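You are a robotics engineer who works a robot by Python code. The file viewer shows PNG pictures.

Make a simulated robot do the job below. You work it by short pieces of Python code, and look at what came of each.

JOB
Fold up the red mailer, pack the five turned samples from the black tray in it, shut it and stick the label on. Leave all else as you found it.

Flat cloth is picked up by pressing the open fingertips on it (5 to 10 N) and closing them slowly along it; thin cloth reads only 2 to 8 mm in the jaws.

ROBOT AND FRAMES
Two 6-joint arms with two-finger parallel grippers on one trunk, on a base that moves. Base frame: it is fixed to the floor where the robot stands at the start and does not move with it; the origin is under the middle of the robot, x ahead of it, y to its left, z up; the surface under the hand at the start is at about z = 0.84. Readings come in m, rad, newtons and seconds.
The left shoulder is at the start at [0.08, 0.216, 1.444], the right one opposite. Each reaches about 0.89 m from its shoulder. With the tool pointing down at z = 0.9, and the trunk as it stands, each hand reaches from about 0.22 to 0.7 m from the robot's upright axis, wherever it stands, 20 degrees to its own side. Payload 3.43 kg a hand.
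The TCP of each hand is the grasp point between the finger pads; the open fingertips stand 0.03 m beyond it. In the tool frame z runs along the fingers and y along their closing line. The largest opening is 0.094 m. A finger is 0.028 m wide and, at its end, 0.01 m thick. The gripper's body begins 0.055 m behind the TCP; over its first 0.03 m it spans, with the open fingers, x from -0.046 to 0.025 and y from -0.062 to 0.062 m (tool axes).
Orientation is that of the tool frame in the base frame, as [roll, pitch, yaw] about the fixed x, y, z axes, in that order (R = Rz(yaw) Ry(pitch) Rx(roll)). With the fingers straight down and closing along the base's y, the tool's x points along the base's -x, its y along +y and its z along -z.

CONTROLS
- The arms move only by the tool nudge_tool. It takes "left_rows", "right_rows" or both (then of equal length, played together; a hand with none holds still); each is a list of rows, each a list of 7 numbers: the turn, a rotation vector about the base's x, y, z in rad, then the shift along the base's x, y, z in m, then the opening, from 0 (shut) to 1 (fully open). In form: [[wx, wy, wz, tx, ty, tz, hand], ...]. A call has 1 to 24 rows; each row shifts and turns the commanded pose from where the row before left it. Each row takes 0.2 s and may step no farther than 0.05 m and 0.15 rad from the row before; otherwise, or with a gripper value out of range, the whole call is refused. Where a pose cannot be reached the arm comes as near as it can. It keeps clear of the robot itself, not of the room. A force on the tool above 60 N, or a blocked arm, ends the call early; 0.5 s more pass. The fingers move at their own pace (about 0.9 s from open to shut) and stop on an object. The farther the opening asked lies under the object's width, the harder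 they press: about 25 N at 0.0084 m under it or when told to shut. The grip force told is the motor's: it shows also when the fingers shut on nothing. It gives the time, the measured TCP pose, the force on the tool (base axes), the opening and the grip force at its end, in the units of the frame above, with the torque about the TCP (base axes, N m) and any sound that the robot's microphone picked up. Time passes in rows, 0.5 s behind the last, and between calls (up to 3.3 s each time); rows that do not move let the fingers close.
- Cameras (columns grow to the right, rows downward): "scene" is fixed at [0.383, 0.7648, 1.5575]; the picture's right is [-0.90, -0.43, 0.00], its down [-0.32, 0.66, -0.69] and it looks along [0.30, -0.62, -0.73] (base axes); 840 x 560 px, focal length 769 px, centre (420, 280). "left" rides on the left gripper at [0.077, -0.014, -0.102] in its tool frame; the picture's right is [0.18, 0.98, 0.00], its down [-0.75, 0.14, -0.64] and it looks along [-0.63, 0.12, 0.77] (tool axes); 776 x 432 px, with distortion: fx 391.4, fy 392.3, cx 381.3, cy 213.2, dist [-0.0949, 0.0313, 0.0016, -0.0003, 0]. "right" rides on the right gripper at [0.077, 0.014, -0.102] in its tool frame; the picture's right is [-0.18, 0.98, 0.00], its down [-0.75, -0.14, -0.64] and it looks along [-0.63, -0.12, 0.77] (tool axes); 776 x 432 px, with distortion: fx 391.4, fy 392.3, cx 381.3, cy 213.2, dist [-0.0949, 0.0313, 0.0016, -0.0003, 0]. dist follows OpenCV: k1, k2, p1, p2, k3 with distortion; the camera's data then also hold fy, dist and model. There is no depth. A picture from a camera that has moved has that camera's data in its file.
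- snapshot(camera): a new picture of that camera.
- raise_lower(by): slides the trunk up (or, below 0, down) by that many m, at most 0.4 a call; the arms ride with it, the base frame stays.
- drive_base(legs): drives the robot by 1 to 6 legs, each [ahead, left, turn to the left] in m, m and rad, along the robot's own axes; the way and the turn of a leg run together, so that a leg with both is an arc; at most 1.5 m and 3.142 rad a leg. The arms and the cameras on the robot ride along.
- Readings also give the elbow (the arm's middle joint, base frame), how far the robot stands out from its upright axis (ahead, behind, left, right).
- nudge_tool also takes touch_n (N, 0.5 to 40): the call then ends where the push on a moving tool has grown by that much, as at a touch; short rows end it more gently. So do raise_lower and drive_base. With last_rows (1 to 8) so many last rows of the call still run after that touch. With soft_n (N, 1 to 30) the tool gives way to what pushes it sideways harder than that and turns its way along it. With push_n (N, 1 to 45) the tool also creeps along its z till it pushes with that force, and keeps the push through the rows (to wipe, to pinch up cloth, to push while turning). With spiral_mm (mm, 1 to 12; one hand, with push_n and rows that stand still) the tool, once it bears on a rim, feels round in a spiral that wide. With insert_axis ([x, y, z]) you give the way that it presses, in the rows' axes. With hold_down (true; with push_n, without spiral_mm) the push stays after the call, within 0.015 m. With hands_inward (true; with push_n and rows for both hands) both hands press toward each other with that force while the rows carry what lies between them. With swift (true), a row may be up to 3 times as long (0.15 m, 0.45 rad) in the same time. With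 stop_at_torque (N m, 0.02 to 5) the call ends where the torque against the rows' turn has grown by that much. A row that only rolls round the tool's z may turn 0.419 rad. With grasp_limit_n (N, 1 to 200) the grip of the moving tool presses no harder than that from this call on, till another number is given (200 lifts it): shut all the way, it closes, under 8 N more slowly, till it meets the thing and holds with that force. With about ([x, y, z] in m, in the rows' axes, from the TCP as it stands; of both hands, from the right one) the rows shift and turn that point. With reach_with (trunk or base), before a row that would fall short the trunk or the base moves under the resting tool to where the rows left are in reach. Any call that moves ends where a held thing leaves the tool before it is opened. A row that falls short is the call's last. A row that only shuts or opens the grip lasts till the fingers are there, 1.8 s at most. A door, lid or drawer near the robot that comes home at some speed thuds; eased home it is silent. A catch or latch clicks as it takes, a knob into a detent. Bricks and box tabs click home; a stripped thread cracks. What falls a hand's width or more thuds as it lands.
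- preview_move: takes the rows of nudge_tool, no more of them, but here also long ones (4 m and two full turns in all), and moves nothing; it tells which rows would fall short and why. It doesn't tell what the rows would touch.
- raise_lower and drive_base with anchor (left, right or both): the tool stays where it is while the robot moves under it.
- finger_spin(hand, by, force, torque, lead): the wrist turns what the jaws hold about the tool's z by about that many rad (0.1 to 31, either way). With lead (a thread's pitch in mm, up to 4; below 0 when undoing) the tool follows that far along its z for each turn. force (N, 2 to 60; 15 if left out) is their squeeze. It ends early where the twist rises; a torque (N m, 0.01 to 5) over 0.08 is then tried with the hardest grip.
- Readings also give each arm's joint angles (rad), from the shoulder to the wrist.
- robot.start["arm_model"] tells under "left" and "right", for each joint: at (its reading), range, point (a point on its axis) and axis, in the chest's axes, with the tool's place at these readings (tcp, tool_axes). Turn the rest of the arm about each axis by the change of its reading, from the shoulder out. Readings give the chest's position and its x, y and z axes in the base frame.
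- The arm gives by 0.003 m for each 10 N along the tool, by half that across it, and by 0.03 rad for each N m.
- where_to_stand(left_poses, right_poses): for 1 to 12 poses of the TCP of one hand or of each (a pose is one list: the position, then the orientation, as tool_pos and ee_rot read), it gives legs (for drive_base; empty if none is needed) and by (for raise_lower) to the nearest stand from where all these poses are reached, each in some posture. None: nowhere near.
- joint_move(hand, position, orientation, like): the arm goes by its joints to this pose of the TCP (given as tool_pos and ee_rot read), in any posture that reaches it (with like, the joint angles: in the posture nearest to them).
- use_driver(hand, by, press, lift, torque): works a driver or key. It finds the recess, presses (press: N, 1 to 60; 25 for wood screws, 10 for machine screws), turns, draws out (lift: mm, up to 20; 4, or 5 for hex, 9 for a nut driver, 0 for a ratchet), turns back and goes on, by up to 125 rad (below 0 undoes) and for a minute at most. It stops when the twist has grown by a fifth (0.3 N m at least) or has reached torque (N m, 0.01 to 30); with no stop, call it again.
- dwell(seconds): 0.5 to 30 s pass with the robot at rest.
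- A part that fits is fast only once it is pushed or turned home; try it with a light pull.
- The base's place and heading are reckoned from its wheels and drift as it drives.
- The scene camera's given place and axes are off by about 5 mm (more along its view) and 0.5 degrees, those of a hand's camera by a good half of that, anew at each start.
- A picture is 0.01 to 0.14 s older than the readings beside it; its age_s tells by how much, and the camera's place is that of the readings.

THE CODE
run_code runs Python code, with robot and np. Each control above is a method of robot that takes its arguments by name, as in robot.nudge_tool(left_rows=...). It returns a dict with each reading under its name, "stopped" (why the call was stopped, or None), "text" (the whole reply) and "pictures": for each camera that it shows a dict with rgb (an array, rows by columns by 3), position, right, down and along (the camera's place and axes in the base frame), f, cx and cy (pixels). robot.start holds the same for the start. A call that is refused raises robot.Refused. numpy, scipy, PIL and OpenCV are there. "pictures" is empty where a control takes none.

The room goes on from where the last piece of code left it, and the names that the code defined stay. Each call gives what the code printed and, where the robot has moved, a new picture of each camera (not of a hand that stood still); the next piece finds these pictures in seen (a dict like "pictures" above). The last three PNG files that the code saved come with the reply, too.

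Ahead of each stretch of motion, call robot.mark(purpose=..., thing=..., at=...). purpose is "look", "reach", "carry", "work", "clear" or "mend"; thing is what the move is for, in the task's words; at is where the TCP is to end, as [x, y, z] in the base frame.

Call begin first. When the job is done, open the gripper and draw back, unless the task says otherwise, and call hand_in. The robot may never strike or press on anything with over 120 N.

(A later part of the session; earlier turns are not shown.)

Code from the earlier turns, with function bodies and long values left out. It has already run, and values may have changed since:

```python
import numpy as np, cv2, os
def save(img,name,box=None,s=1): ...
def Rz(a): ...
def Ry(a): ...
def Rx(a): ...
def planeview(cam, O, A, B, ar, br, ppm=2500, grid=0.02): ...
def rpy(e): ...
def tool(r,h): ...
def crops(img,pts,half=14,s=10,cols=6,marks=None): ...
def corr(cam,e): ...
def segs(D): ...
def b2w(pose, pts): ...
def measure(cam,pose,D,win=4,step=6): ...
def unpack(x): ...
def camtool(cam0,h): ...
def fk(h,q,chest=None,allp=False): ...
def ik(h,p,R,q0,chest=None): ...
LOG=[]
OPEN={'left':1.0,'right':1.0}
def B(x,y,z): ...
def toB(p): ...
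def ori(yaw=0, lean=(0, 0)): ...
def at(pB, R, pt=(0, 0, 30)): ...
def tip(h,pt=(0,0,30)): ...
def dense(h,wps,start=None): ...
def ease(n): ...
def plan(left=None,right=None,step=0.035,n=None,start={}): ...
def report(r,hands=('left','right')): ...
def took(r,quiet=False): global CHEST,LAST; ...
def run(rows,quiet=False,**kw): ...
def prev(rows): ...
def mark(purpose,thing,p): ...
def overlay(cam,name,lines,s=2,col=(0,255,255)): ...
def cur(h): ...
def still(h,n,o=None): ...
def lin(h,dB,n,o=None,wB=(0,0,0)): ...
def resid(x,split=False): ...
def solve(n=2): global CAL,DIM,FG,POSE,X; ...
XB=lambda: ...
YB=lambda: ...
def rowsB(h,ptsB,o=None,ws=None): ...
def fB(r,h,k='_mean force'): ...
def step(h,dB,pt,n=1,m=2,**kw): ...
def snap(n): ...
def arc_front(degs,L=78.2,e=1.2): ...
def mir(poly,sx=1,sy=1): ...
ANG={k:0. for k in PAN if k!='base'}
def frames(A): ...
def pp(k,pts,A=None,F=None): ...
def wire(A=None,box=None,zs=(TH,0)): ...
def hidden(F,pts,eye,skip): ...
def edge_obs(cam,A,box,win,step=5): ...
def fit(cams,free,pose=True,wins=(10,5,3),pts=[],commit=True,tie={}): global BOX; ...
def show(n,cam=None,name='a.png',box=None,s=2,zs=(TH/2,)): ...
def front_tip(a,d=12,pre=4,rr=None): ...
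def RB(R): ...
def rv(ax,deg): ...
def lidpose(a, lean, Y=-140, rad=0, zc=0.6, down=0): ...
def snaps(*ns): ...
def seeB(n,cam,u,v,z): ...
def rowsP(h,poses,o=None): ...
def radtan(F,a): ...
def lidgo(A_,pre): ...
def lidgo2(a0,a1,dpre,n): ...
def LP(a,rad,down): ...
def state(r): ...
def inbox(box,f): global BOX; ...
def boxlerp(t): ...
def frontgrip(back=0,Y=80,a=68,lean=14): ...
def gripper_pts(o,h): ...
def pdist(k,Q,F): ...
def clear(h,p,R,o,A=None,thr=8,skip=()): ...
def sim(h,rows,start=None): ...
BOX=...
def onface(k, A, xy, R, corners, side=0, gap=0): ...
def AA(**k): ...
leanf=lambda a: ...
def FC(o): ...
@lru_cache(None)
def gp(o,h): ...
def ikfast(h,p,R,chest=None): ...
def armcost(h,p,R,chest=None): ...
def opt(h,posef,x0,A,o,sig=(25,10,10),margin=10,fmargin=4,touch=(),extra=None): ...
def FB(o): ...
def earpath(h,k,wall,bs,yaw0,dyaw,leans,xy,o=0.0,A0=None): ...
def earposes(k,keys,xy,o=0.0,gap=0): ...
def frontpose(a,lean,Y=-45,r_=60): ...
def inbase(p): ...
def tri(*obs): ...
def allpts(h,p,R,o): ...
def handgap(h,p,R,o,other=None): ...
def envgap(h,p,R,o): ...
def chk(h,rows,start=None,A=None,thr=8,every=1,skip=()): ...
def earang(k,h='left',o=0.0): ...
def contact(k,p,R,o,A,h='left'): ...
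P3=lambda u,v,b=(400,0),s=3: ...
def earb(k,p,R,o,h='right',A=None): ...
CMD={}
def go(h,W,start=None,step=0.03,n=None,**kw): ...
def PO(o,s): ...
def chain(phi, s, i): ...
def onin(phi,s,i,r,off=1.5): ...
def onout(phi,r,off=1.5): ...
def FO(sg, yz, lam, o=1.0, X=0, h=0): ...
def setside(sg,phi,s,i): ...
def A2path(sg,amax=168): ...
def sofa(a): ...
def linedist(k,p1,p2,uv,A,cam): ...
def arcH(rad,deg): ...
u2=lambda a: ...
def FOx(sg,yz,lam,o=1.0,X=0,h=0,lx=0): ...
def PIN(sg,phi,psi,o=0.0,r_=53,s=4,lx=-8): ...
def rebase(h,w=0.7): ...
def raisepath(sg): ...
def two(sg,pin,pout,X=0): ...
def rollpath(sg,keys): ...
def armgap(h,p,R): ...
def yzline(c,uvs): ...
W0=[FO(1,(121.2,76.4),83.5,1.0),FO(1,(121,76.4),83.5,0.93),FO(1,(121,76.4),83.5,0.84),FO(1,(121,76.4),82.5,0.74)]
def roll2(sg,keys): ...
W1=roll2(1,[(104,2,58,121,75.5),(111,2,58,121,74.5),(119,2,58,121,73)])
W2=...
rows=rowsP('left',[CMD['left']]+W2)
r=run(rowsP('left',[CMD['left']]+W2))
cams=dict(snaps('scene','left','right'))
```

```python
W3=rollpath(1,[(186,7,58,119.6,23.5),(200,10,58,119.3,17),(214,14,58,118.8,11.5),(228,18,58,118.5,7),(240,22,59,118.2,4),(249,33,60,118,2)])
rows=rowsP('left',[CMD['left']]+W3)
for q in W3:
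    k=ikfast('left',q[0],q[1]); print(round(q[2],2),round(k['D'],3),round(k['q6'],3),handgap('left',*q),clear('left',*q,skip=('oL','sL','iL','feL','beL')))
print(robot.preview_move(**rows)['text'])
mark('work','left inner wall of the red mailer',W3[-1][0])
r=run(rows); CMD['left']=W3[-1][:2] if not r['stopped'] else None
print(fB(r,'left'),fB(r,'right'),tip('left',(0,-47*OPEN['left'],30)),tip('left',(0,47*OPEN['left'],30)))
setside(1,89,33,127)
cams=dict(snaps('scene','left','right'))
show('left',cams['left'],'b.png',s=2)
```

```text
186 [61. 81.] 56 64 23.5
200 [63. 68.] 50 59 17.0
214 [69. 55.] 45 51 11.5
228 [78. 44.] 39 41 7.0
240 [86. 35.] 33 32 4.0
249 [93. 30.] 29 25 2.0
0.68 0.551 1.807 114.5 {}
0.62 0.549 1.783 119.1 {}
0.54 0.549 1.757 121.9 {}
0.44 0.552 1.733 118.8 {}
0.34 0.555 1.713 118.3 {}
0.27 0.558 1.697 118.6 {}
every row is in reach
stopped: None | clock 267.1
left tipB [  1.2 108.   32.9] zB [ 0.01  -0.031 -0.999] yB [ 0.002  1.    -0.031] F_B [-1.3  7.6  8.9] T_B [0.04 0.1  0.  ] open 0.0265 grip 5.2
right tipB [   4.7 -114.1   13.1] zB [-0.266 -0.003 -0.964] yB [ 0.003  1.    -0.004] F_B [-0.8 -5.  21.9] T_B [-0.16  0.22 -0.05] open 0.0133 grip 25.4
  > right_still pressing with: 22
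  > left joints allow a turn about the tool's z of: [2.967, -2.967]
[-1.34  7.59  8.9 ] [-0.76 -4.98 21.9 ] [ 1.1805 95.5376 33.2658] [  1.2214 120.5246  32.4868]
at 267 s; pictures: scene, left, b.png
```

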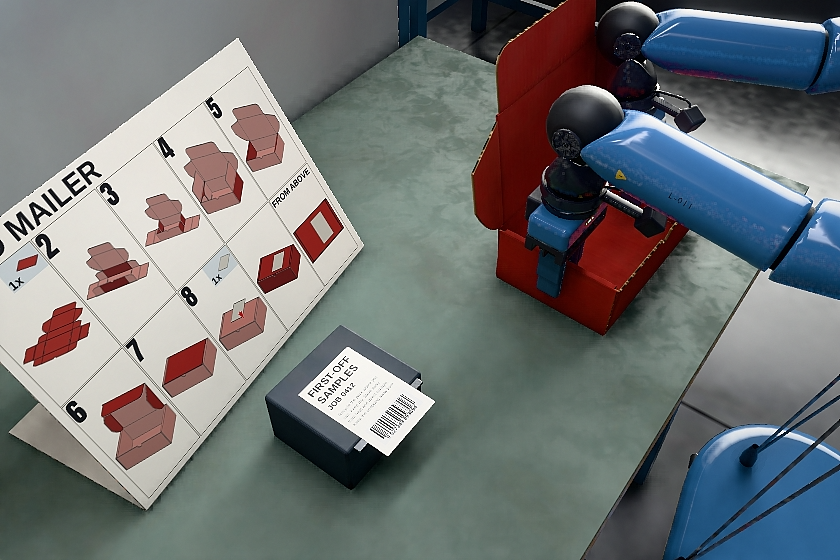

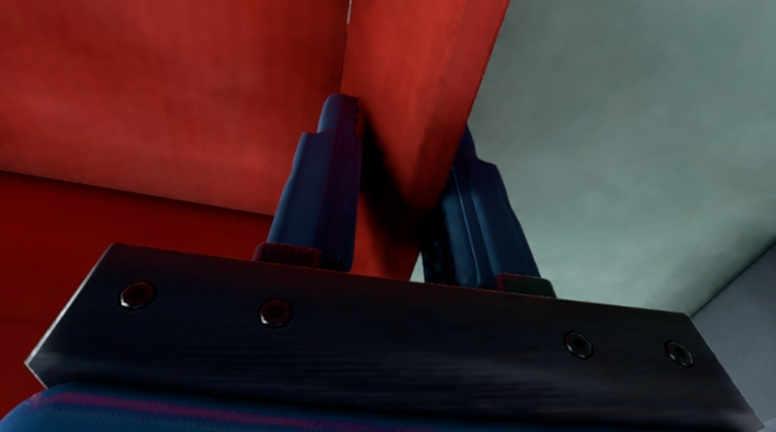

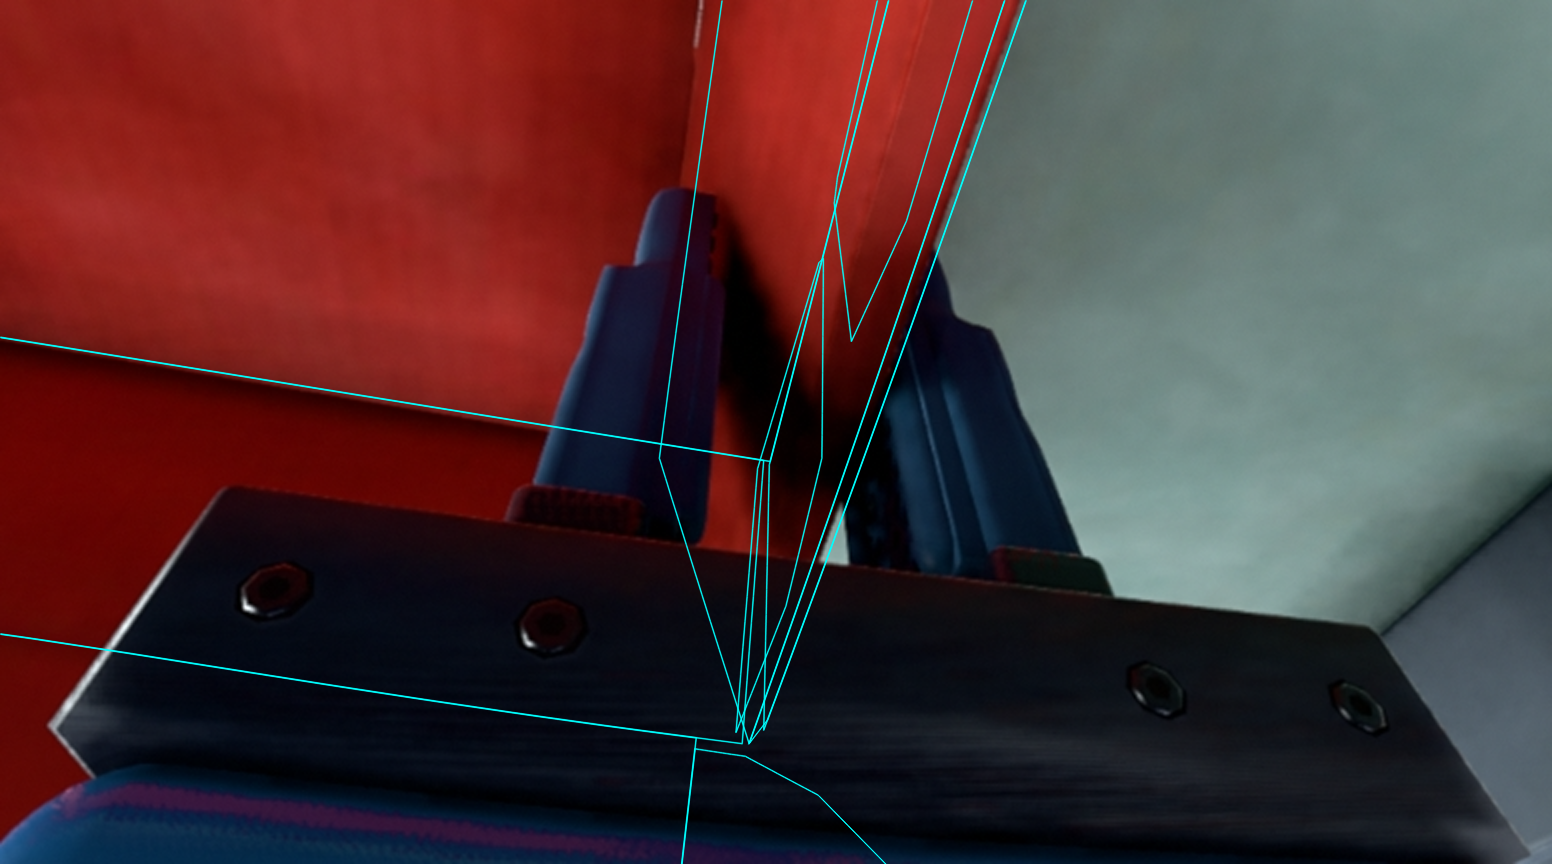

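```python
for r_ in LOG[-32:]:
    p_,R_=tool(r_,'right'); t_=toB(p_+R_[:,2]*0.03)
    z_=Rz(BOX[3]).T@R_[:,2]
    print(r_['clock'],t_.round(1),'lean',round(np.degrees(np.arctan2(-z_[0],-z_[2]))),round(np.degrees(np.arctan2(-z_[1],-z_[2]))),fB(r_,'right'),r_['right_opening'],r_['right_finger_force'],r_.get('heard'),r_.get('stopped'))
```

```text
209.6 [  -2.3 -205.6   63.3] lean 0 -3 [ 0.15 -5.39  3.9 ] 0.0941 0.7 None None
211.2 [  -1.  -233.9   16.6] lean 0 -15 [-0.43  0.11  0.2 ] 0.094 0.1 None None
213.3 [  -1.7 -133.8   76.2] lean 0 -28 [-1.05 -2.69  0.8 ] 0.0941 0.3 None None
214.5 [  -0.9 -111.4   42.5] lean 0 -28 [-0.18 -1.98  1.5 ] 0.0941 0.5 None None
216.4 [  -2.  -179.4   25.3] lean 0 -28 [-0.28 -0.57 -0.1 ] 0.0675 0.1 None None
218.7 [  -0.6 -123.5   93. ] lean 0 -28 [ 0.13 -0.59  0.5 ] 0.0941 0.1 None None
219.9 [  -2.7 -216.5   53.4] lean -8 -9 [-0.68 -0.15 -0.2 ] 0.0204 0.0 None None
222.0 [   0.6 -163.5  123.5] lean -8 6 [ 3.26 -1.34 -0.9 ] 0.0019 25.2 None None
223.5 [   2.  -187.9   90.4] lean -8 9 [-0.31 -0.48 -0.6 ] 0.0235 0.1 None None
225.8 [  -1.1 -168.    41. ] lean 0 -38 [-0.93  0.51  1.  ] 0.0752 0.1 None None
227.9 [ -1.  -88.1  90.9] lean 0 -38 [ 0.55 -2.54 -0.5 ] 0.094 0.1 None None
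230.1 [  -1.4 -108.4   33.3] lean 0 -2 [ 0.34 -2.49 10.3 ] 0.0275 4.7 None None
231.3 [  -0.5 -115.8   24. ] lean 0 0 [-4.1  -2.32 14.7 ] 0.0141 20.7 None None
235.1 [  12.9 -111.    19.3] lean -23 0 [-0.53  1.01 -0.5 ] 0.0241 0.4 None None
236.8 [  10.8 -110.6   12.8] lean -22 0 [-1.98 -0.8  17.04] 0.0246 2.4 None None
239.2 [  11.7 -113.1   10.7] lean -22 0 [-2.73  4.35 22.14] 0.0181 13.4 None None
240.4 [  11.4 -116.    10.7] lean -22 0 [-1.89  2.11 14.14] 0.013 25.2 None None
242.4 [  11.5 -115.9   11.3] lean -22 0 [-2.13 -0.7  34.89] 0.0136 13.4 click, click None
242.9 [  11.5 -115.9   11.3] lean -22 0 [-1.97 -1.2  36.14] 0.0136 14.4 None None
245.2 [ -10.7 -119.5   11.6] lean 15 0 [ 0.14 -1.1   0.7 ] 0.0284 0.0 None None
246.5 [   2.4 -116.3   13. ] lean 15 0 [-0.95 -1.74  1.1 ] 0.0133 25.1 None None
247.3 [   2.4 -116.2   13. ] lean 15 0 [-4.46 -4.42 16.12] 0.0133 24.9 None None
251.0 [   4.5 -114.    13.8] lean 15 0 [-4.2  -2.35 20.5 ] 0.0133 24.4 None None
252.3 [   4.4 -113.9   13.8] lean 15 0 [-4.04 -2.62 20.1 ] 0.0133 24.8 None stopped in row 2 (left hand): the force on the tool changed by as much as was asked; the commanded pose now lies on the row's line, as far along as the tool got
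255.1 [   4.6 -114.1   13.7] lean 15 0 [-3.86 -4.83 21.5 ] 0.0133 25.2 None None
256.4 [   4.6 -114.1   13.7] lean 15 0 [-3.64 -4.89 21.  ] 0.0133 24.8 None None
258.0 [   4.6 -114.1   13.7] lean 15 0 [-5.08 -4.89 20.9 ] 0.0133 24.3 None None
259.7 [   4.7 -114.1   13.7] lean 15 0 [-3.78 -4.71 21.8 ] 0.0133 24.9 None None
261.6 [   4.7 -114.1   13.6] lean 16 0 [-2.93 -3.91 23.9 ] 0.0133 25.2 None None
263.8 [   4.7 -114.    13.6] lean 16 0 [-1.04 -3.2  24.1 ] 0.0133 24.7 None None
265.5 [   4.8 -113.9   13.6] lean 16 0 [-4.22 -4.6  22.9 ] 0.0133 25.0 None None
267.1 [   4.9 -113.9   13.5] lean 15 0 [-0.76 -4.98 21.9 ] 0.0133 25.4 None None
at 267 s; pictures: none, as the robot has not moved
```

```python
q=(*at((14,109.5,17.5),ori(0,(-23,0))),0.25)
print(clear('left',*q,skip=('oL','sL','iL','feL','beL')),ikfast('left',q[0],q[1])['q6'])
mark('work','left inner wall of the red mailer',q[0])
q1=(*at((6,107.5,25),ori(0,(-11,1))),0.26)
r=go('left',[q1,q],n=5)
r=run(still('left',4,0.25),push_n=17,insert_axis=[0,0,-1]); CMD['left']=None
print(r['text'])
```

```text
{} 1.2579829271765428
stopped: None | clock 268.6
left tipB [ 12.3 107.5  25.9] zB [ 0.39  -0.009 -0.921] yB [ 0.002  1.    -0.009] F_B [-8.1  1.2 18.4] T_B [-0.43  0.28 -0.12] open 0.0282 grip 12.9
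right tipB [   5.  -114.4   13. ] zB [-0.265  0.    -0.964] yB [ 0.002  1.    -0.   ] F_B [ 1.7 -3.4 22.4] T_B [-0.1  -0.18 -0.02] open 0.0133 grip 25.1
  > right_still pressing with: 22
  > left joints allow a turn about the tool's z of: [2.967, -2.967]
stopped: None | clock 269.6
left tipB [ 12.5 107.5  25.9] zB [ 0.39  -0.009 -0.921] yB [ 0.002  1.    -0.009] F_B [-5.3 -0.2 17.5] T_B [-0.46  0.27 -0.11] open 0.028 grip 12.7
right tipB [   4.9 -114.5   13.1] zB [-0.266  0.    -0.964] yB [ 0.004  1.    -0.001] F_B [ 1.3 -3.9 22.6] T_B [-0.14 -0.09 -0.01] open 0.0133 grip 24.7
  > left_mean force: [-6.27, 1.42, 16.77]
  > right_mean force: [-0.6, -3.37, 22.19]
  > right_still pressing with: 22
  > left joints allow a turn about the tool's z of: [2.967, -2.967]
clock: 269.6
left_tool_pos: [0.5101, 0.1252, 0.8931]
left_ee_rot: [-3.132, 0.401, 2.93]
left_force: [-5.2, 0.9, 17.5]
left_mean force: [-6.27, 1.42, 16.77]
left_ft_torque: [-0.39, 0.36, -0.11]
left_opening: 0.028
left_finger_force: 12.7
left_joint angles: [-0.195, 0.016, 0.0, 1.665, 0.019, -1.285, -0.021]
left_elbow: [0.1219, 0.2066, 1.0826]
right_tool_pos: [0.4743, -0.0938, 0.8824]
right_ee_rot: [-3.141, -0.268, 2.923]
right_force: [0.4, -4.1, 22.6]
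right_mean force: [-0.6, -3.37, 22.19]
right_still pressing with: 22
right_ft_torque: [-0.16, -0.06, -0.01]
right_opening: 0.0133
right_finger_force: 24.7
right_joint angles: [-0.239, 0.314, 0.0, 1.265, 0.122, -1.826, 0.473]
right_elbow: [0.225, -0.1791, 1.1136]
left joints allow a turn about the tool's z of: [2.967, -2.967]
trunk travel left (down, up): [-0.776, 0.064]
robot x, y, heading: [0.0005, 0.0006, 0.002]
stands out: [0.582, 0.332, 0.305, 0.304]
chest position: [-0.0056, -0.0009, 1.4442]
chest axes: [[1.0, 0.0, 0.0043], [0.0, 1.0, 0.0002], [-0.0043, -0.0002, 1.0]]
at 270 s; pictures: scene, left
```

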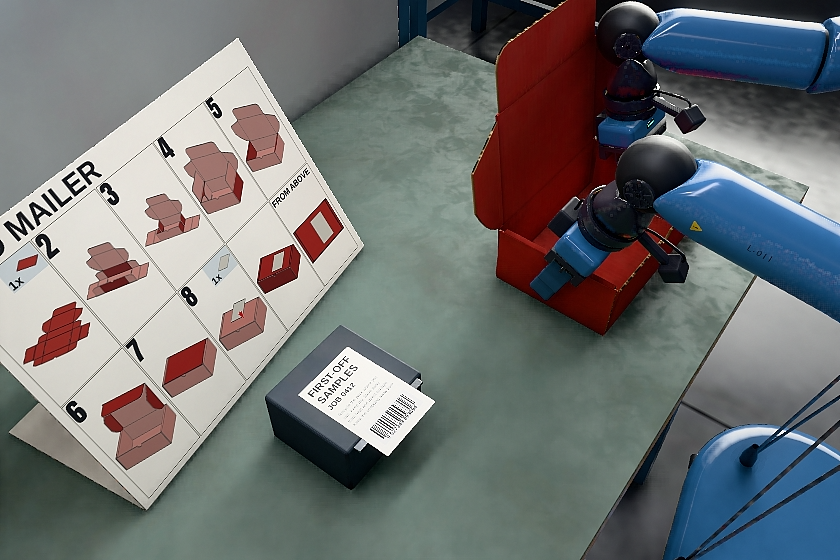

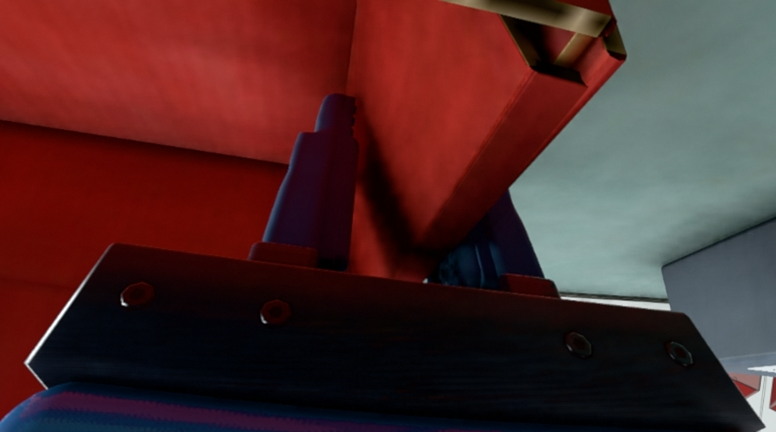

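```python
cams=dict(snaps('scene','left','right'))
im=cams['left']['rgb'].astype(float); im=255*(im/255)**0.6
save(im,'a.png',box=(300,0,660,280),s=4)
save(255*(cams['scene']['rgb']/255.)**0.6,'b.png',box=(480,200,700,350),s=6)
save(cams['right']['rgb'],'c.png')
```

```text
at 270 s; pictures: a.png, b.png, c.png
```

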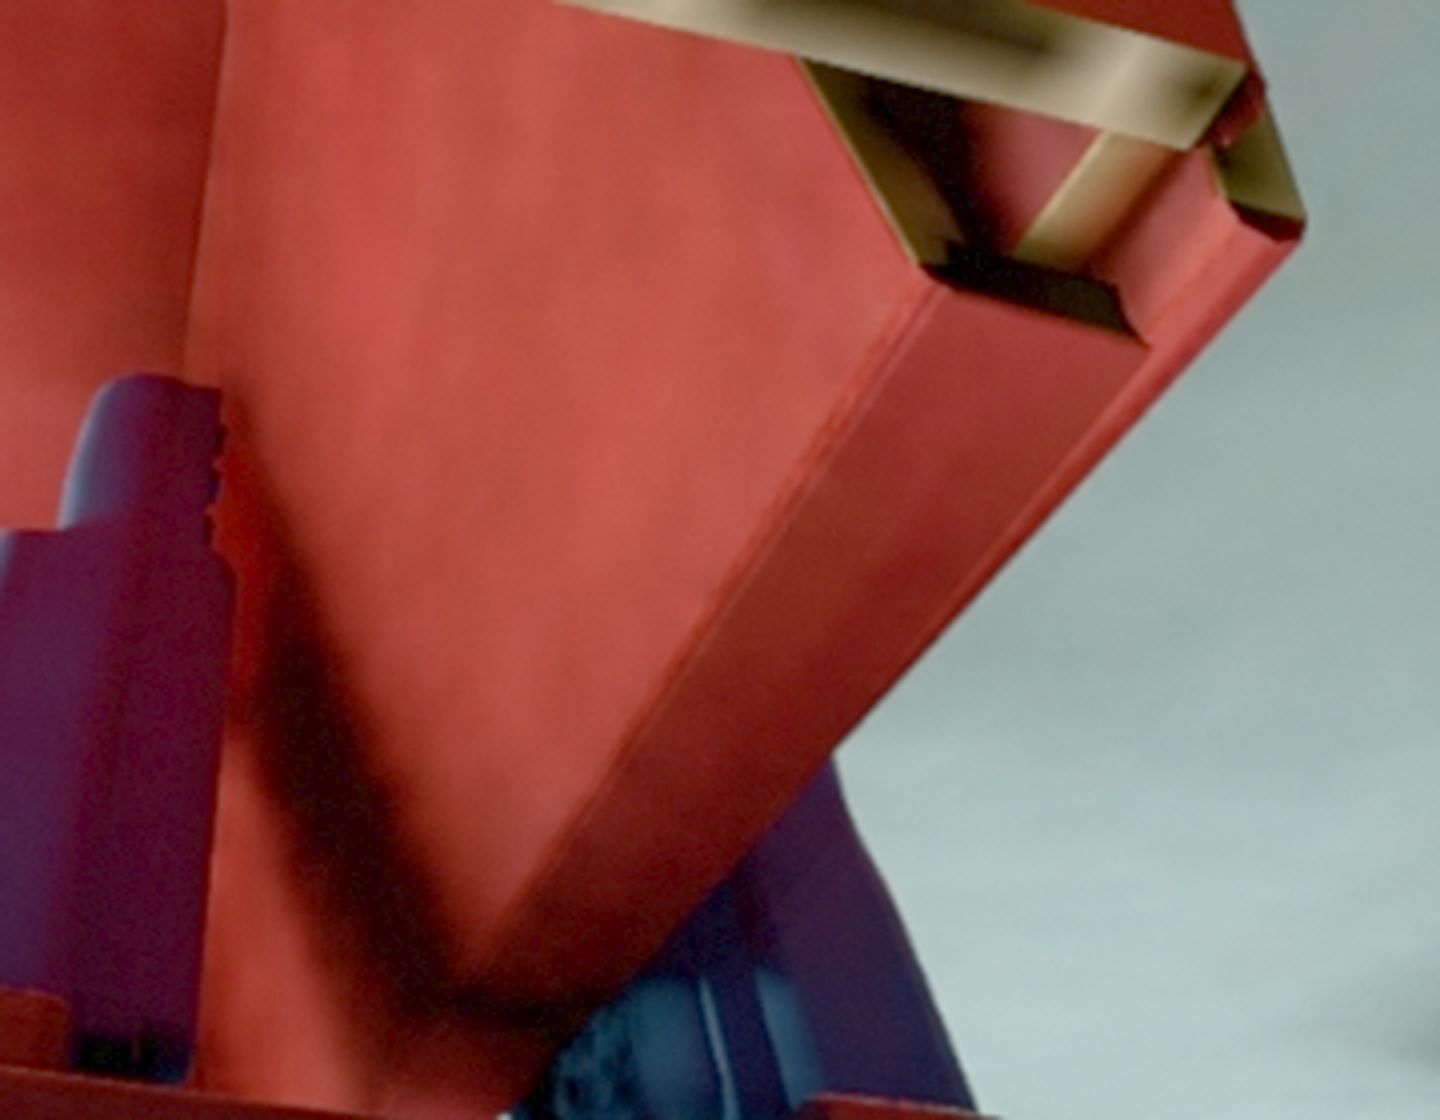

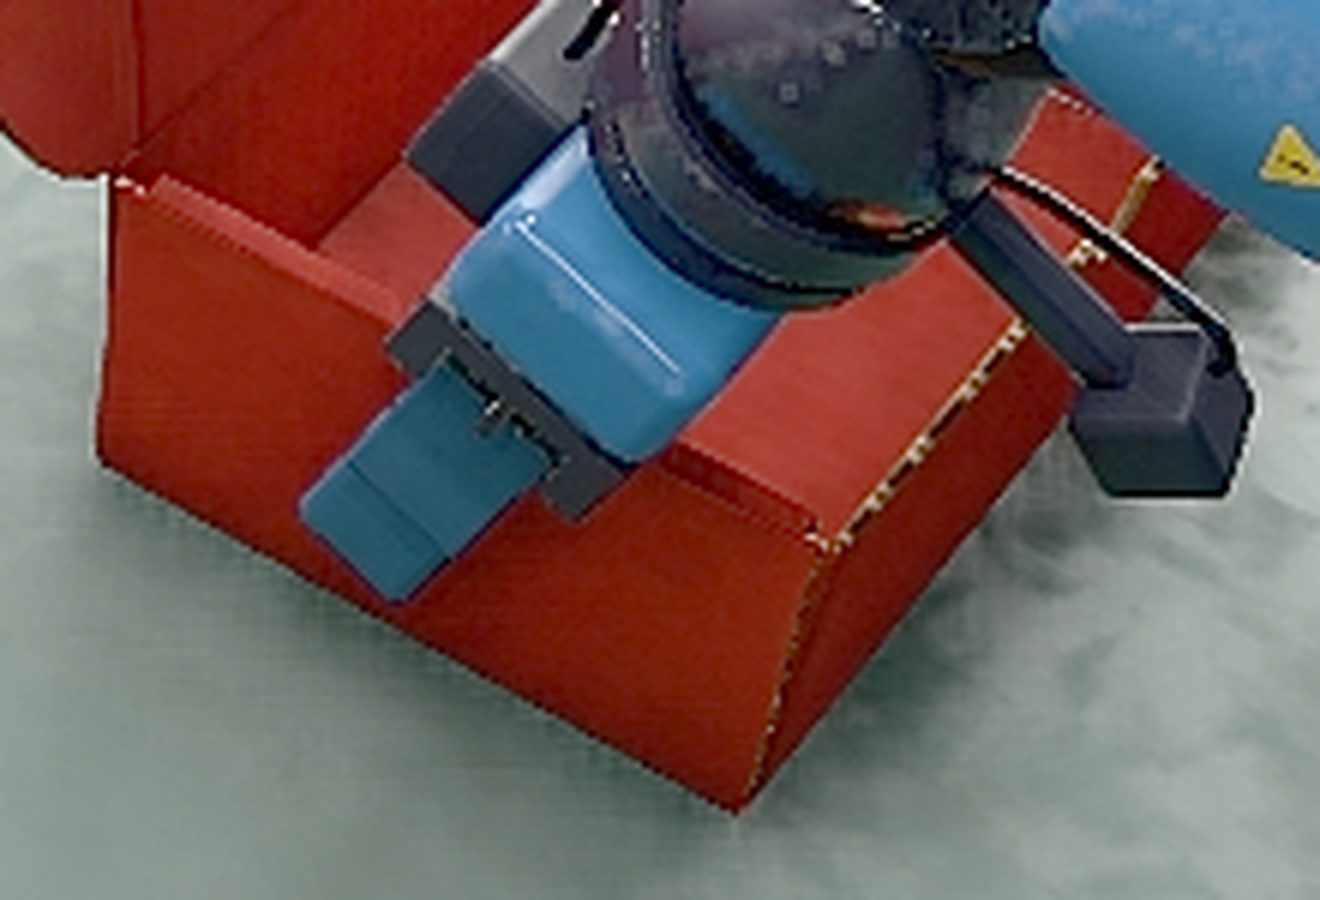

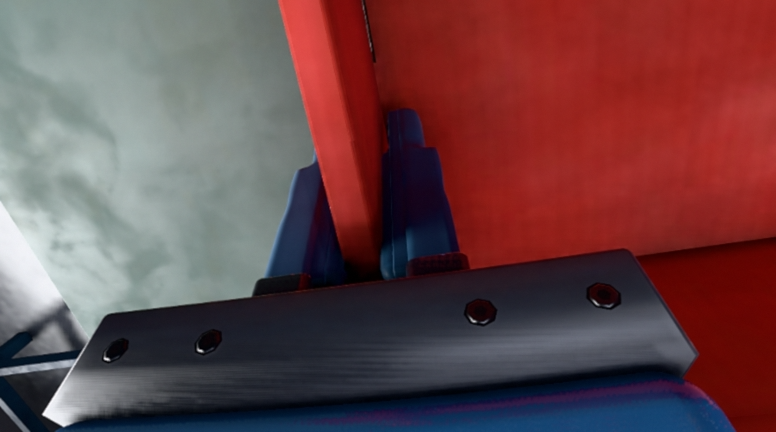

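```python
pts=[(0,0,0),(0,1.0,0),(0,2.5,0),(0,4.2,0),(0,5.8,0),(0,7,0),(0,7,0),(0,7,0)]
os_=[0.25,0.25,0.19,0.13,0.06,0,0,0]
mark('work','left inner wall of the red mailer',at((12,114.5,25),ori(0,(-23,0)))[0])
r=run(rowsB('left',pts,o=os_),push_n=5,insert_axis=[0,0,-1]); print(r.get('heard'))
```

```text
stopped: None | clock 271.7
left tipB [ 12.1 114.   26.8] zB [ 0.395 -0.017 -0.918] yB [ 0.003  1.    -0.017] F_B [-1.8 -4.6  6.7] T_B [-0.56  0.1   0.02] open 0.0161 grip 22.2
right tipB [   4.5 -113.4   12.3] zB [-0.266  0.002 -0.964] yB [0.006 1.    0.   ] F_B [-2.3 -2.6 21.5] T_B [-0.07 -0.14 -0.13] open 0.0133 grip 24.7
  > left_mean force: [-2.57, -3.38, 6.4]
  > right_mean force: [-2.37, -2.06, 22.31]
  > right_still pressing with: 22
  > left joints allow a turn about the tool's z of: [2.967, -2.967]
None
at 272 s; pictures: scene, left
```

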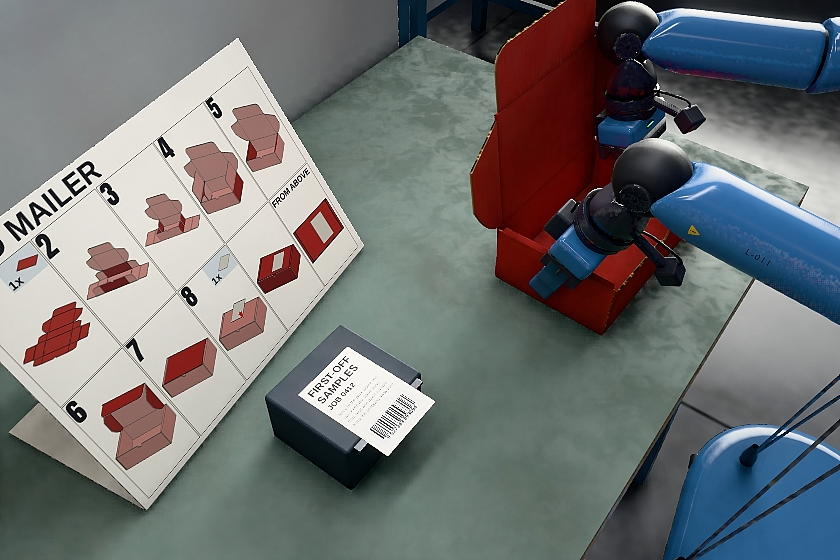

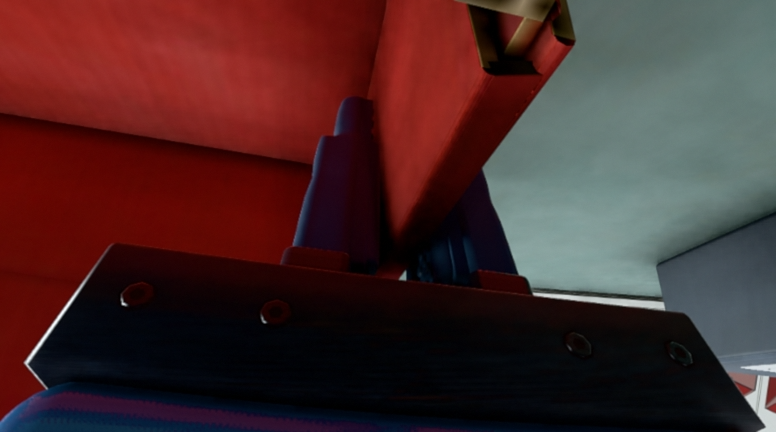

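```python
mark('work','left inner wall of the red mailer',at((12,114.5,11),ori(0,(-23,0)))[0])
pts=[(0,0,0),(0,-1,0),(0,-2,0),(0,-2,-5),(0,-2,-10),(0,-2,-14),(0,-2,-14),(0,-2,-14)]
r=run(rowsB('left',pts,o=[0,.23,.23,.23,.23,.23,.23,.23]),push_n=12,insert_axis=[0,0,-1]); print(r.get('heard'))
```

```text
stopped: None | clock 273.3
left tipB [ 13.8 113.2  12.8] zB [ 0.394 -0.004 -0.919] yB [ 0.004  1.    -0.002] F_B [-1.4 -0.9 10.5] T_B [-0.18  0.27 -0.05] open 0.0226 grip 1.2
right tipB [   4.7 -113.4   12.3] zB [-0.266  0.001 -0.964] yB [ 0.005  1.    -0.001] F_B [-2.5 -2.8 21.4] T_B [-0.12 -0.47 -0.1 ] open 0.0133 grip 24.8
  > left_mean force: [-2.22, -1.96, 9.93]
  > right_mean force: [-2.07, -2.69, 21.86]
  > right_still pressing with: 22
  > left joints allow a turn about the tool's z of: [2.967, -2.967]
None
at 273 s; pictures: scene, left
```

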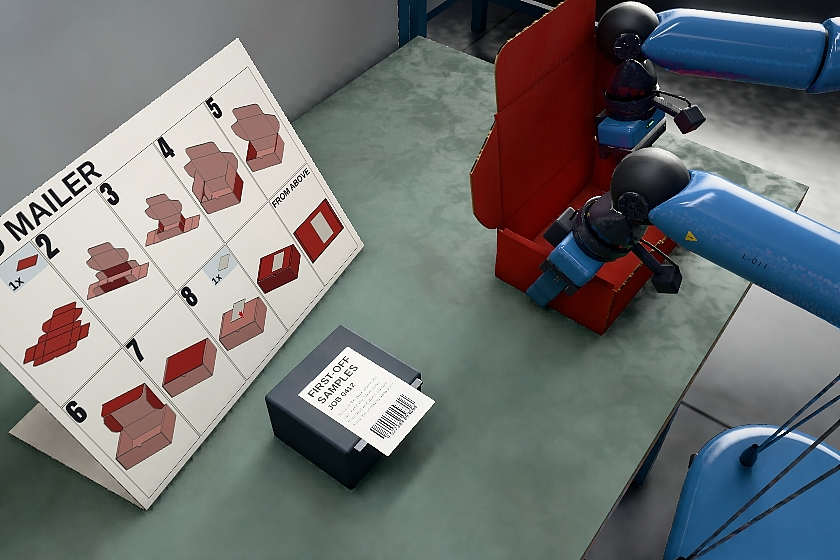

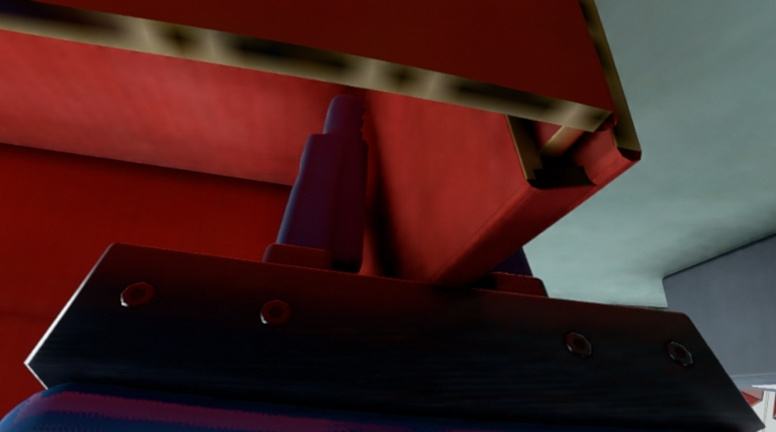

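```python
pts=[(0,0,0),(0,.8,0),(0,1.6,0),(0,2,0),(0,2,0),(0,2,0)]
r=run(rowsB('left',pts,o=[0,.12,0,0,0,0]),push_n=12,insert_axis=[0,0,-1]); print(r.get('heard'))
if r['left_opening']<0.0142:
    r=run(still('left',7,0.095),push_n=36,insert_axis=[0,0,-1]); print(r.get('heard'))
```

```text
stopped: None | clock 275.0
left tipB [ 13.9 114.   13. ] zB [ 0.394 -0.012 -0.919] yB [-0.002  1.    -0.013] F_B [-2.7 -4.6 13.6] T_B [-0.45  0.01  0.08] open 0.0172 grip 19.4
right tipB [   4.7 -113.2   12.4] zB [-0.266  0.002 -0.964] yB [0.005 1.    0.001] F_B [ 0.3 -1.3 20.3] T_B [-0.07  0.15 -0.14] open 0.0133 grip 25.4
  > left_mean force: [-2.09, -3.25, 11.92]
  > right_mean force: [-1.98, -1.96, 21.39]
  > right_still pressing with: 22
  > left joints allow a turn about the tool's z of: [2.967, -2.967]
None
at 275 s; pictures: scene, left
```

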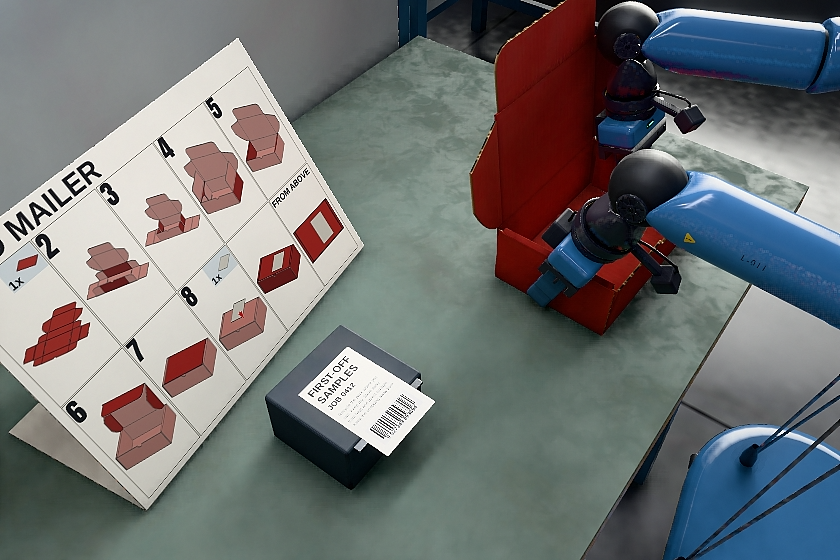

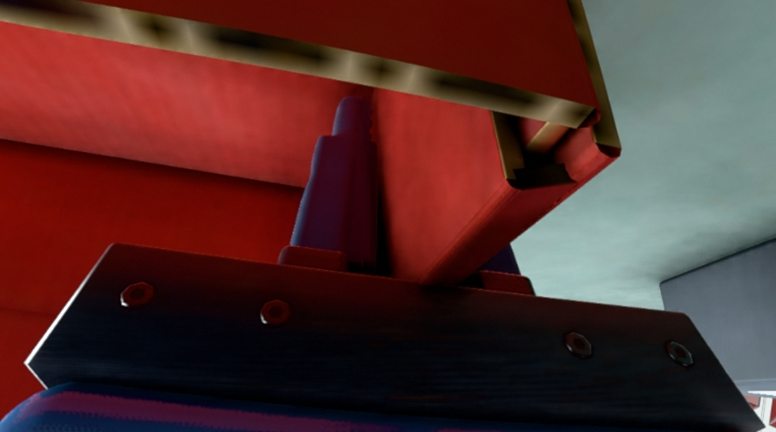

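```python
r=run(still('left',4,0.0),push_n=8,insert_axis=[0,0,-1]); print(r.get('heard'))
if r['left_opening']<0.0142:
    r=run(still('left',7,0.095),push_n=36,insert_axis=[0,0,-1]); print(r.get('heard'))
```

```text
stopped: None | clock 276.0
left tipB [ 13.5 114.4  12.7] zB [ 0.392 -0.01  -0.92 ] yB [-0.003  1.    -0.012] F_B [ 0.3 -4.7  5.8] T_B [-0.45  0.    0.1 ] open 0.017 grip 19.0
right tipB [   4.9 -113.2   12.5] zB [-0.265  0.002 -0.964] yB [0.005 1.    0.001] F_B [-1.6 -2.5 21.9] T_B [-0.11 -0.23 -0.13] open 0.0133 grip 25.0
  > left_mean force: [-1.54, -4.05, 8.14]
  > right_mean force: [-2.49, -2.08, 21.74]
  > right_still pressing with: 22
  > left joints allow a turn about the tool's z of: [2.967, -2.967]
None
at 276 s; pictures: scene
```

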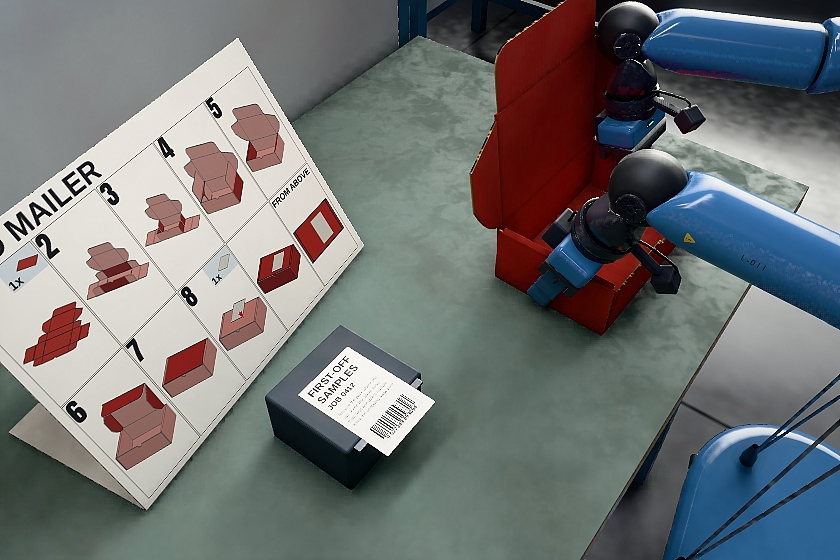

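```python
r=run({'left_rows':[[0,0,0,0,0,0,o] for o in (0.07,0.07,0.0,0.0,0.0)]},push_n=8,insert_axis=[0,0,-1]); print(r.get('heard'))
if r['left_opening']<0.0142:
    r=run(still('left',7,0.095),push_n=36,insert_axis=[0,0,-1]); print(r.get('heard'))
```

```text
stopped: None | clock 277.7
left tipB [ 13.3 115.2  12.6] zB [ 0.388 -0.005 -0.922] yB [-0.001  1.    -0.006] F_B [-0.4 -0.7  9.4] T_B [-0.22  0.53  0.07] open 0.0156 grip 16.9
right tipB [   4.8 -113.3   12.2] zB [-0.266  0.001 -0.964] yB [ 0.005  1.    -0.001] F_B [-2.  -3.2 20.6] T_B [-0.16 -0.38 -0.13] open 0.0133 grip 24.9
  > left_mean force: [-1.22, -1.5, 8.23]
  > right_mean force: [-2.2, -2.61, 21.35]
  > right_still pressing with: 22
  > left joints allow a turn about the tool's z of: [2.967, -2.967]
None
at 278 s; pictures: scene
```

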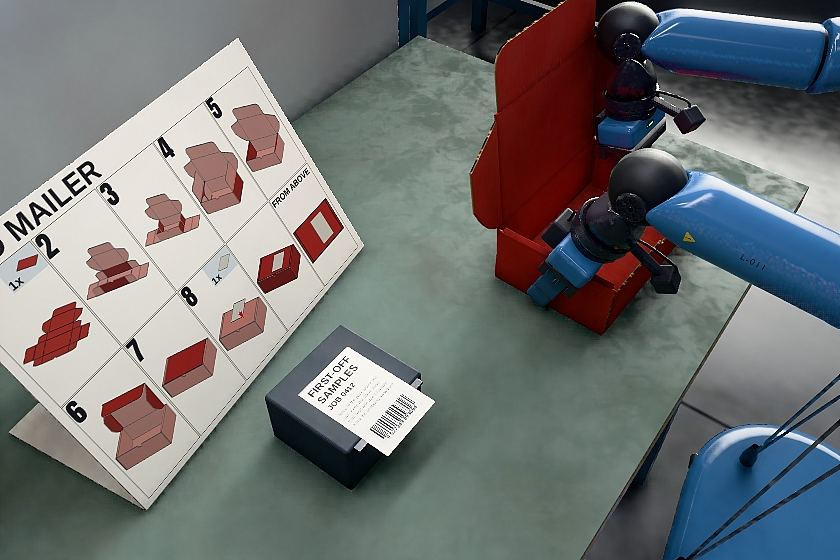

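```python
r=run(still('left',5,0.0),push_n=8,insert_axis=[0,0,-1],grasp_limit_n=30); print(r.get('heard'))
if r['left_opening']<0.0142:
    r=run(still('left',7,0.095),push_n=36,insert_axis=[0,0,-1],grasp_limit_n=200); print(r.get('heard'))
```

```text
stopped: None | clock 278.9
left tipB [ 13.3 115.2  12.5] zB [ 0.388 -0.005 -0.922] yB [-0.001  1.    -0.006] F_B [ 0.8 -0.7  6.9] T_B [-0.25  0.25  0.04] open 0.0155 grip 16.5
right tipB [   4.8 -113.4   12.1] zB [-0.266  0.001 -0.964] yB [ 0.005  1.    -0.001] F_B [-3.5 -3.5 22.8] T_B [-0.07 -0.56 -0.12] open 0.0133 grip 25.4
  > left_mean force: [-0.46, -1.25, 8.18]
  > right_mean force: [-2.51, -2.6, 22.04]
  > right_still pressing with: 22
  > left joints allow a turn about the tool's z of: [2.967, -2.967]
None
at 279 s; pictures: scene
```

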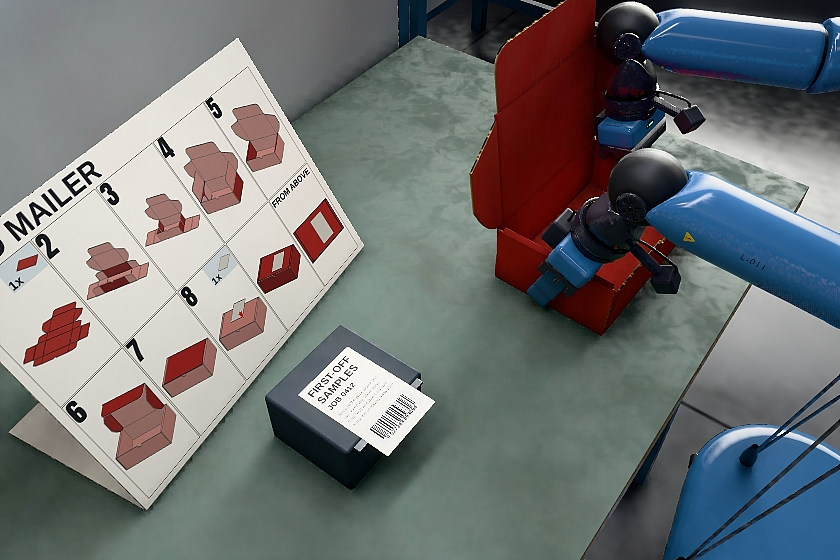

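```python
r=run({'left_rows':[[0,0,0,0,0,0,o] for o in (0.2,0.2,0.2,0.0,0.0,0.0,0.0)]},push_n=2,insert_axis=[0,0,-1],grasp_limit_n=200); print(r.get('heard'))
if r['left_opening']<0.0142:
    r=run(still('left',7,0.095),push_n=36,insert_axis=[0,0,-1]); print(r.get('heard'))
```

```text
stopped: None | clock 280.7
left tipB [ 13.9 116.2  14.4] zB [ 0.391 -0.003 -0.921] yB [ 0.002  1.    -0.002] F_B [0.9 0.3 2.1] T_B [-0.02  0.23 -0.06] open 0.013 grip 24.7
right tipB [   5.6 -113.1   12.8] zB [-0.265  0.    -0.964] yB [ 0.005  1.    -0.001] F_B [-2.8 -4.5 22.7] T_B [-0.14 -0.36 -0.05] open 0.0133 grip 24.9
  > left_mean force: [-0.15, -0.68, 3.93]
  > right_mean force: [-3.1, -2.83, 21.85]
  > right_still pressing with: 22
  > left joints allow a turn about the tool's z of: [2.967, -2.967]
None
stopped: None | clock 282.9
left tipB [ 13.9 116.4  11.5] zB [ 0.392  0.002 -0.92 ] yB [0.004 1.    0.004] F_B [-4.4 -0.1 35.6] T_B [ 0.05  0.68 -0.11] open 0.0134 grip 13.5
right tipB [   5.5 -113.2   13. ] zB [-0.265  0.005 -0.964] yB [0.006 1.    0.004] F_B [ 4.6 -0.8 20.2] T_B [-0.    0.02 -0.1 ] open 0.0133 grip 24.9
  > left_mean force: [-4.18, 2.01, 34.58]
  > right_mean force: [3.92, -1.28, 20.62]
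  > right_still pressing with: 22
  > left joints allow a turn about the tool's z of: [2.967, -2.967]
  > heard: click, click
click, click
at 283 s; pictures: scene
```

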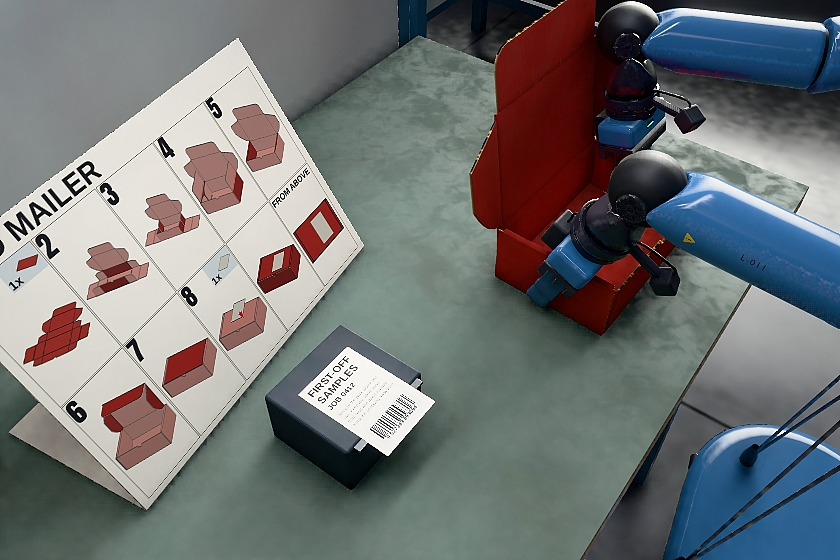

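```python
setside(1,90,88,92)
p,R=cur('left')
Rl=ori(50,(-12,-9))
for pos in [(0.45,0.40,1.08),(0.45,0.45,1.08),(0.42,0.45,1.1)]:
    print(pos,ikfast('left',np.array(pos),Rl))
```

```text
(0.45, 0.4, 1.08) {'D': np.float64(0.4029290404517049), 'el': np.float64(2.1078080547983133), 'q5': np.float64(-0.006961339862584971), 'q6': np.float64(2.029061118678331), 'q7': np.float64(0.20228009129403343), 'az': np.float64(0.45978192955735914), 'up': np.float64(-1.288473453746088)}
(0.45, 0.45, 1.08) {'D': np.float64(0.42553700787582327), 'el': np.float64(2.0242560543792214), 'q5': np.float64(-0.03904137537809703), 'q6': np.float64(2.006338826030192), 'q7': np.float64(0.10435369236857299), 'az': np.float64(0.5748323689336367), 'up': np.float64(-1.2296814937780132)}
(0.42, 0.45, 1.1) {'D': np.float64(0.39492382483900756), 'el': np.float64(2.136798680141993), 'q5': np.float64(-0.05383829736990405), 'q6': np.float64(2.0960813039180244), 'q7': np.float64(0.0717755446721075), 'az': np.float64(0.6193392186859722), 'up': np.float64(-1.2539122975599)}
at 283 s; pictures: none, as the robot has not moved
```

```python
p,R=cur('left'); t0=tip('left'); print(t0)
pl=np.array([0.52,0.55,1.06]); Rl=ori(52,(-12,-10)); print(ikfast('left',pl,Rl))
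mark('clear','left wall of the red mailer',at((-15,116,110),ori(0,(-20,0)))[0])
rows=rowsB('left',[(0,0,0),(0,0,10),(0,0,17),(0,0,18),(0,0,20)],o=[0,0.095,0.3,0.4,0.42])
st=(p+np.array([0,0,0.004]),R)
OPEN['left']=0.42
W=[(*at((0,116,62),ori(0,(-22,0))),0.45),(*at((-18,120,112),ori(2,(-20,0))),0.5),(*at((-50,250,165),ori(20,(-17,-4))),0.65),(pl,Rl,0.8)]
rows2=plan(left=W,start={'left':st},step=0.04)
A=dict(ANG); chk('left',rows2,start=st,A=A,skip=('oL','sL','iL','feL','beL'),every=2)
rows['left_rows']+=rows2['left_rows']; print(len(rows['left_rows']))
print(max(np.linalg.norm(w[3:6]) for w in rows['left_rows']),max(np.linalg.norm(w[:3]) for w in rows['left_rows']))
print(robot.preview_move(**rows)['text'])
```

```text
[ 13.9326 116.3841  11.4724]
{'D': np.float64(0.5376409405070937), 'el': np.float64(1.5566021864670005), 'q5': np.float64(-0.04695055772014032), 'q6': np.float64(1.7798449621221706), 'q7': np.float64(0.04759752994283919), 'az': np.float64(0.6612953790104311), 'up': np.float64(-0.9791441861402949)}
0 [ 10. 116.  28.] 0.43 {} hand 125.6 env (173, 226) D0.513 q6 1.29 q7 -0.04 el 1.67
2 [-11. 117.  92.] 0.48 {} hand 135.2 env (189, 247) D0.457 q6 1.54 q7 -0.02 el 1.90
4 [-26. 150. 137.] 0.55 {} hand 173.9 env (164, 256) D0.423 q6 1.72 q7 0.03 el 2.03
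6 [-45. 230. 161.] 0.63 {} hand 252.3 env (115, 255) D0.412 q6 1.83 q7 -0.01 el 2.08
8 [-60. 302. 173.] 0.68 {} hand 321.8 env (112, 250) D0.420 q6 1.87 q7 -0.02 el 2.04
10 [-68. 374. 183.] 0.72 {} hand 376.7 env (113, 238) D0.444 q6 1.88 q7 -0.02 el 1.95
12 [-72. 449. 189.] 0.76 {} hand 434.9 env (117, 221) D0.484 q6 1.86 q7 0.00 el 1.80
14 [-73. 516. 191.] 0.79 {} hand 489.7 env (120, 202) D0.528 q6 1.80 q7 0.04 el 1.60
20
0.043379445215851256 0.08144677798689025
every row is in reach
at 283 s; pictures: scene
```

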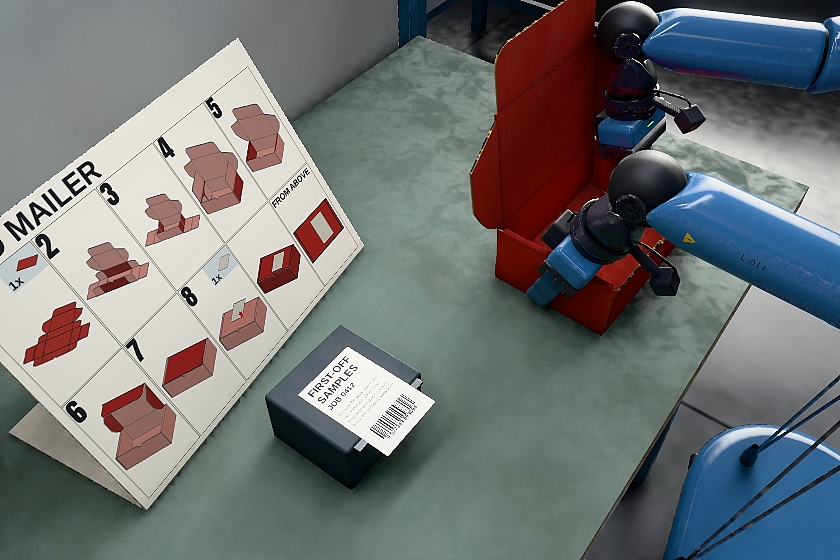

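```python
mark('reach','turned samples in the black tray',pl)
r=run(rows); CMD['left']=None
print(r['left_tool_pos'])
save(seen['left']['rgb'] if False else snap('left')['rgb'],'a.png',s=2)
```

```text
stopped: None | clock 287.6
left tipB [-72.9 530.6 189.8] zB [ 0.212  0.173 -0.962] yB [-0.784  0.617 -0.062] F_B [0.6 0.5 0.2] T_B [-0.    0.02  0.03] open 0.0778 grip 0.1
right tipB [   5.9 -113.1   12.2] zB [-0.266  0.001 -0.964] yB [ 0.005  1.    -0.   ] F_B [-3.5 -2.3 21.9] T_B [-0.02  0.01 -0.09] open 0.0133 grip 24.5
  > right_still pressing with: 22
  > left joints allow a turn about the tool's z of: [2.967, -2.967]
[0.5198, 0.5498, 1.0586]
at 288 s; pictures: scene, left, a.png
```

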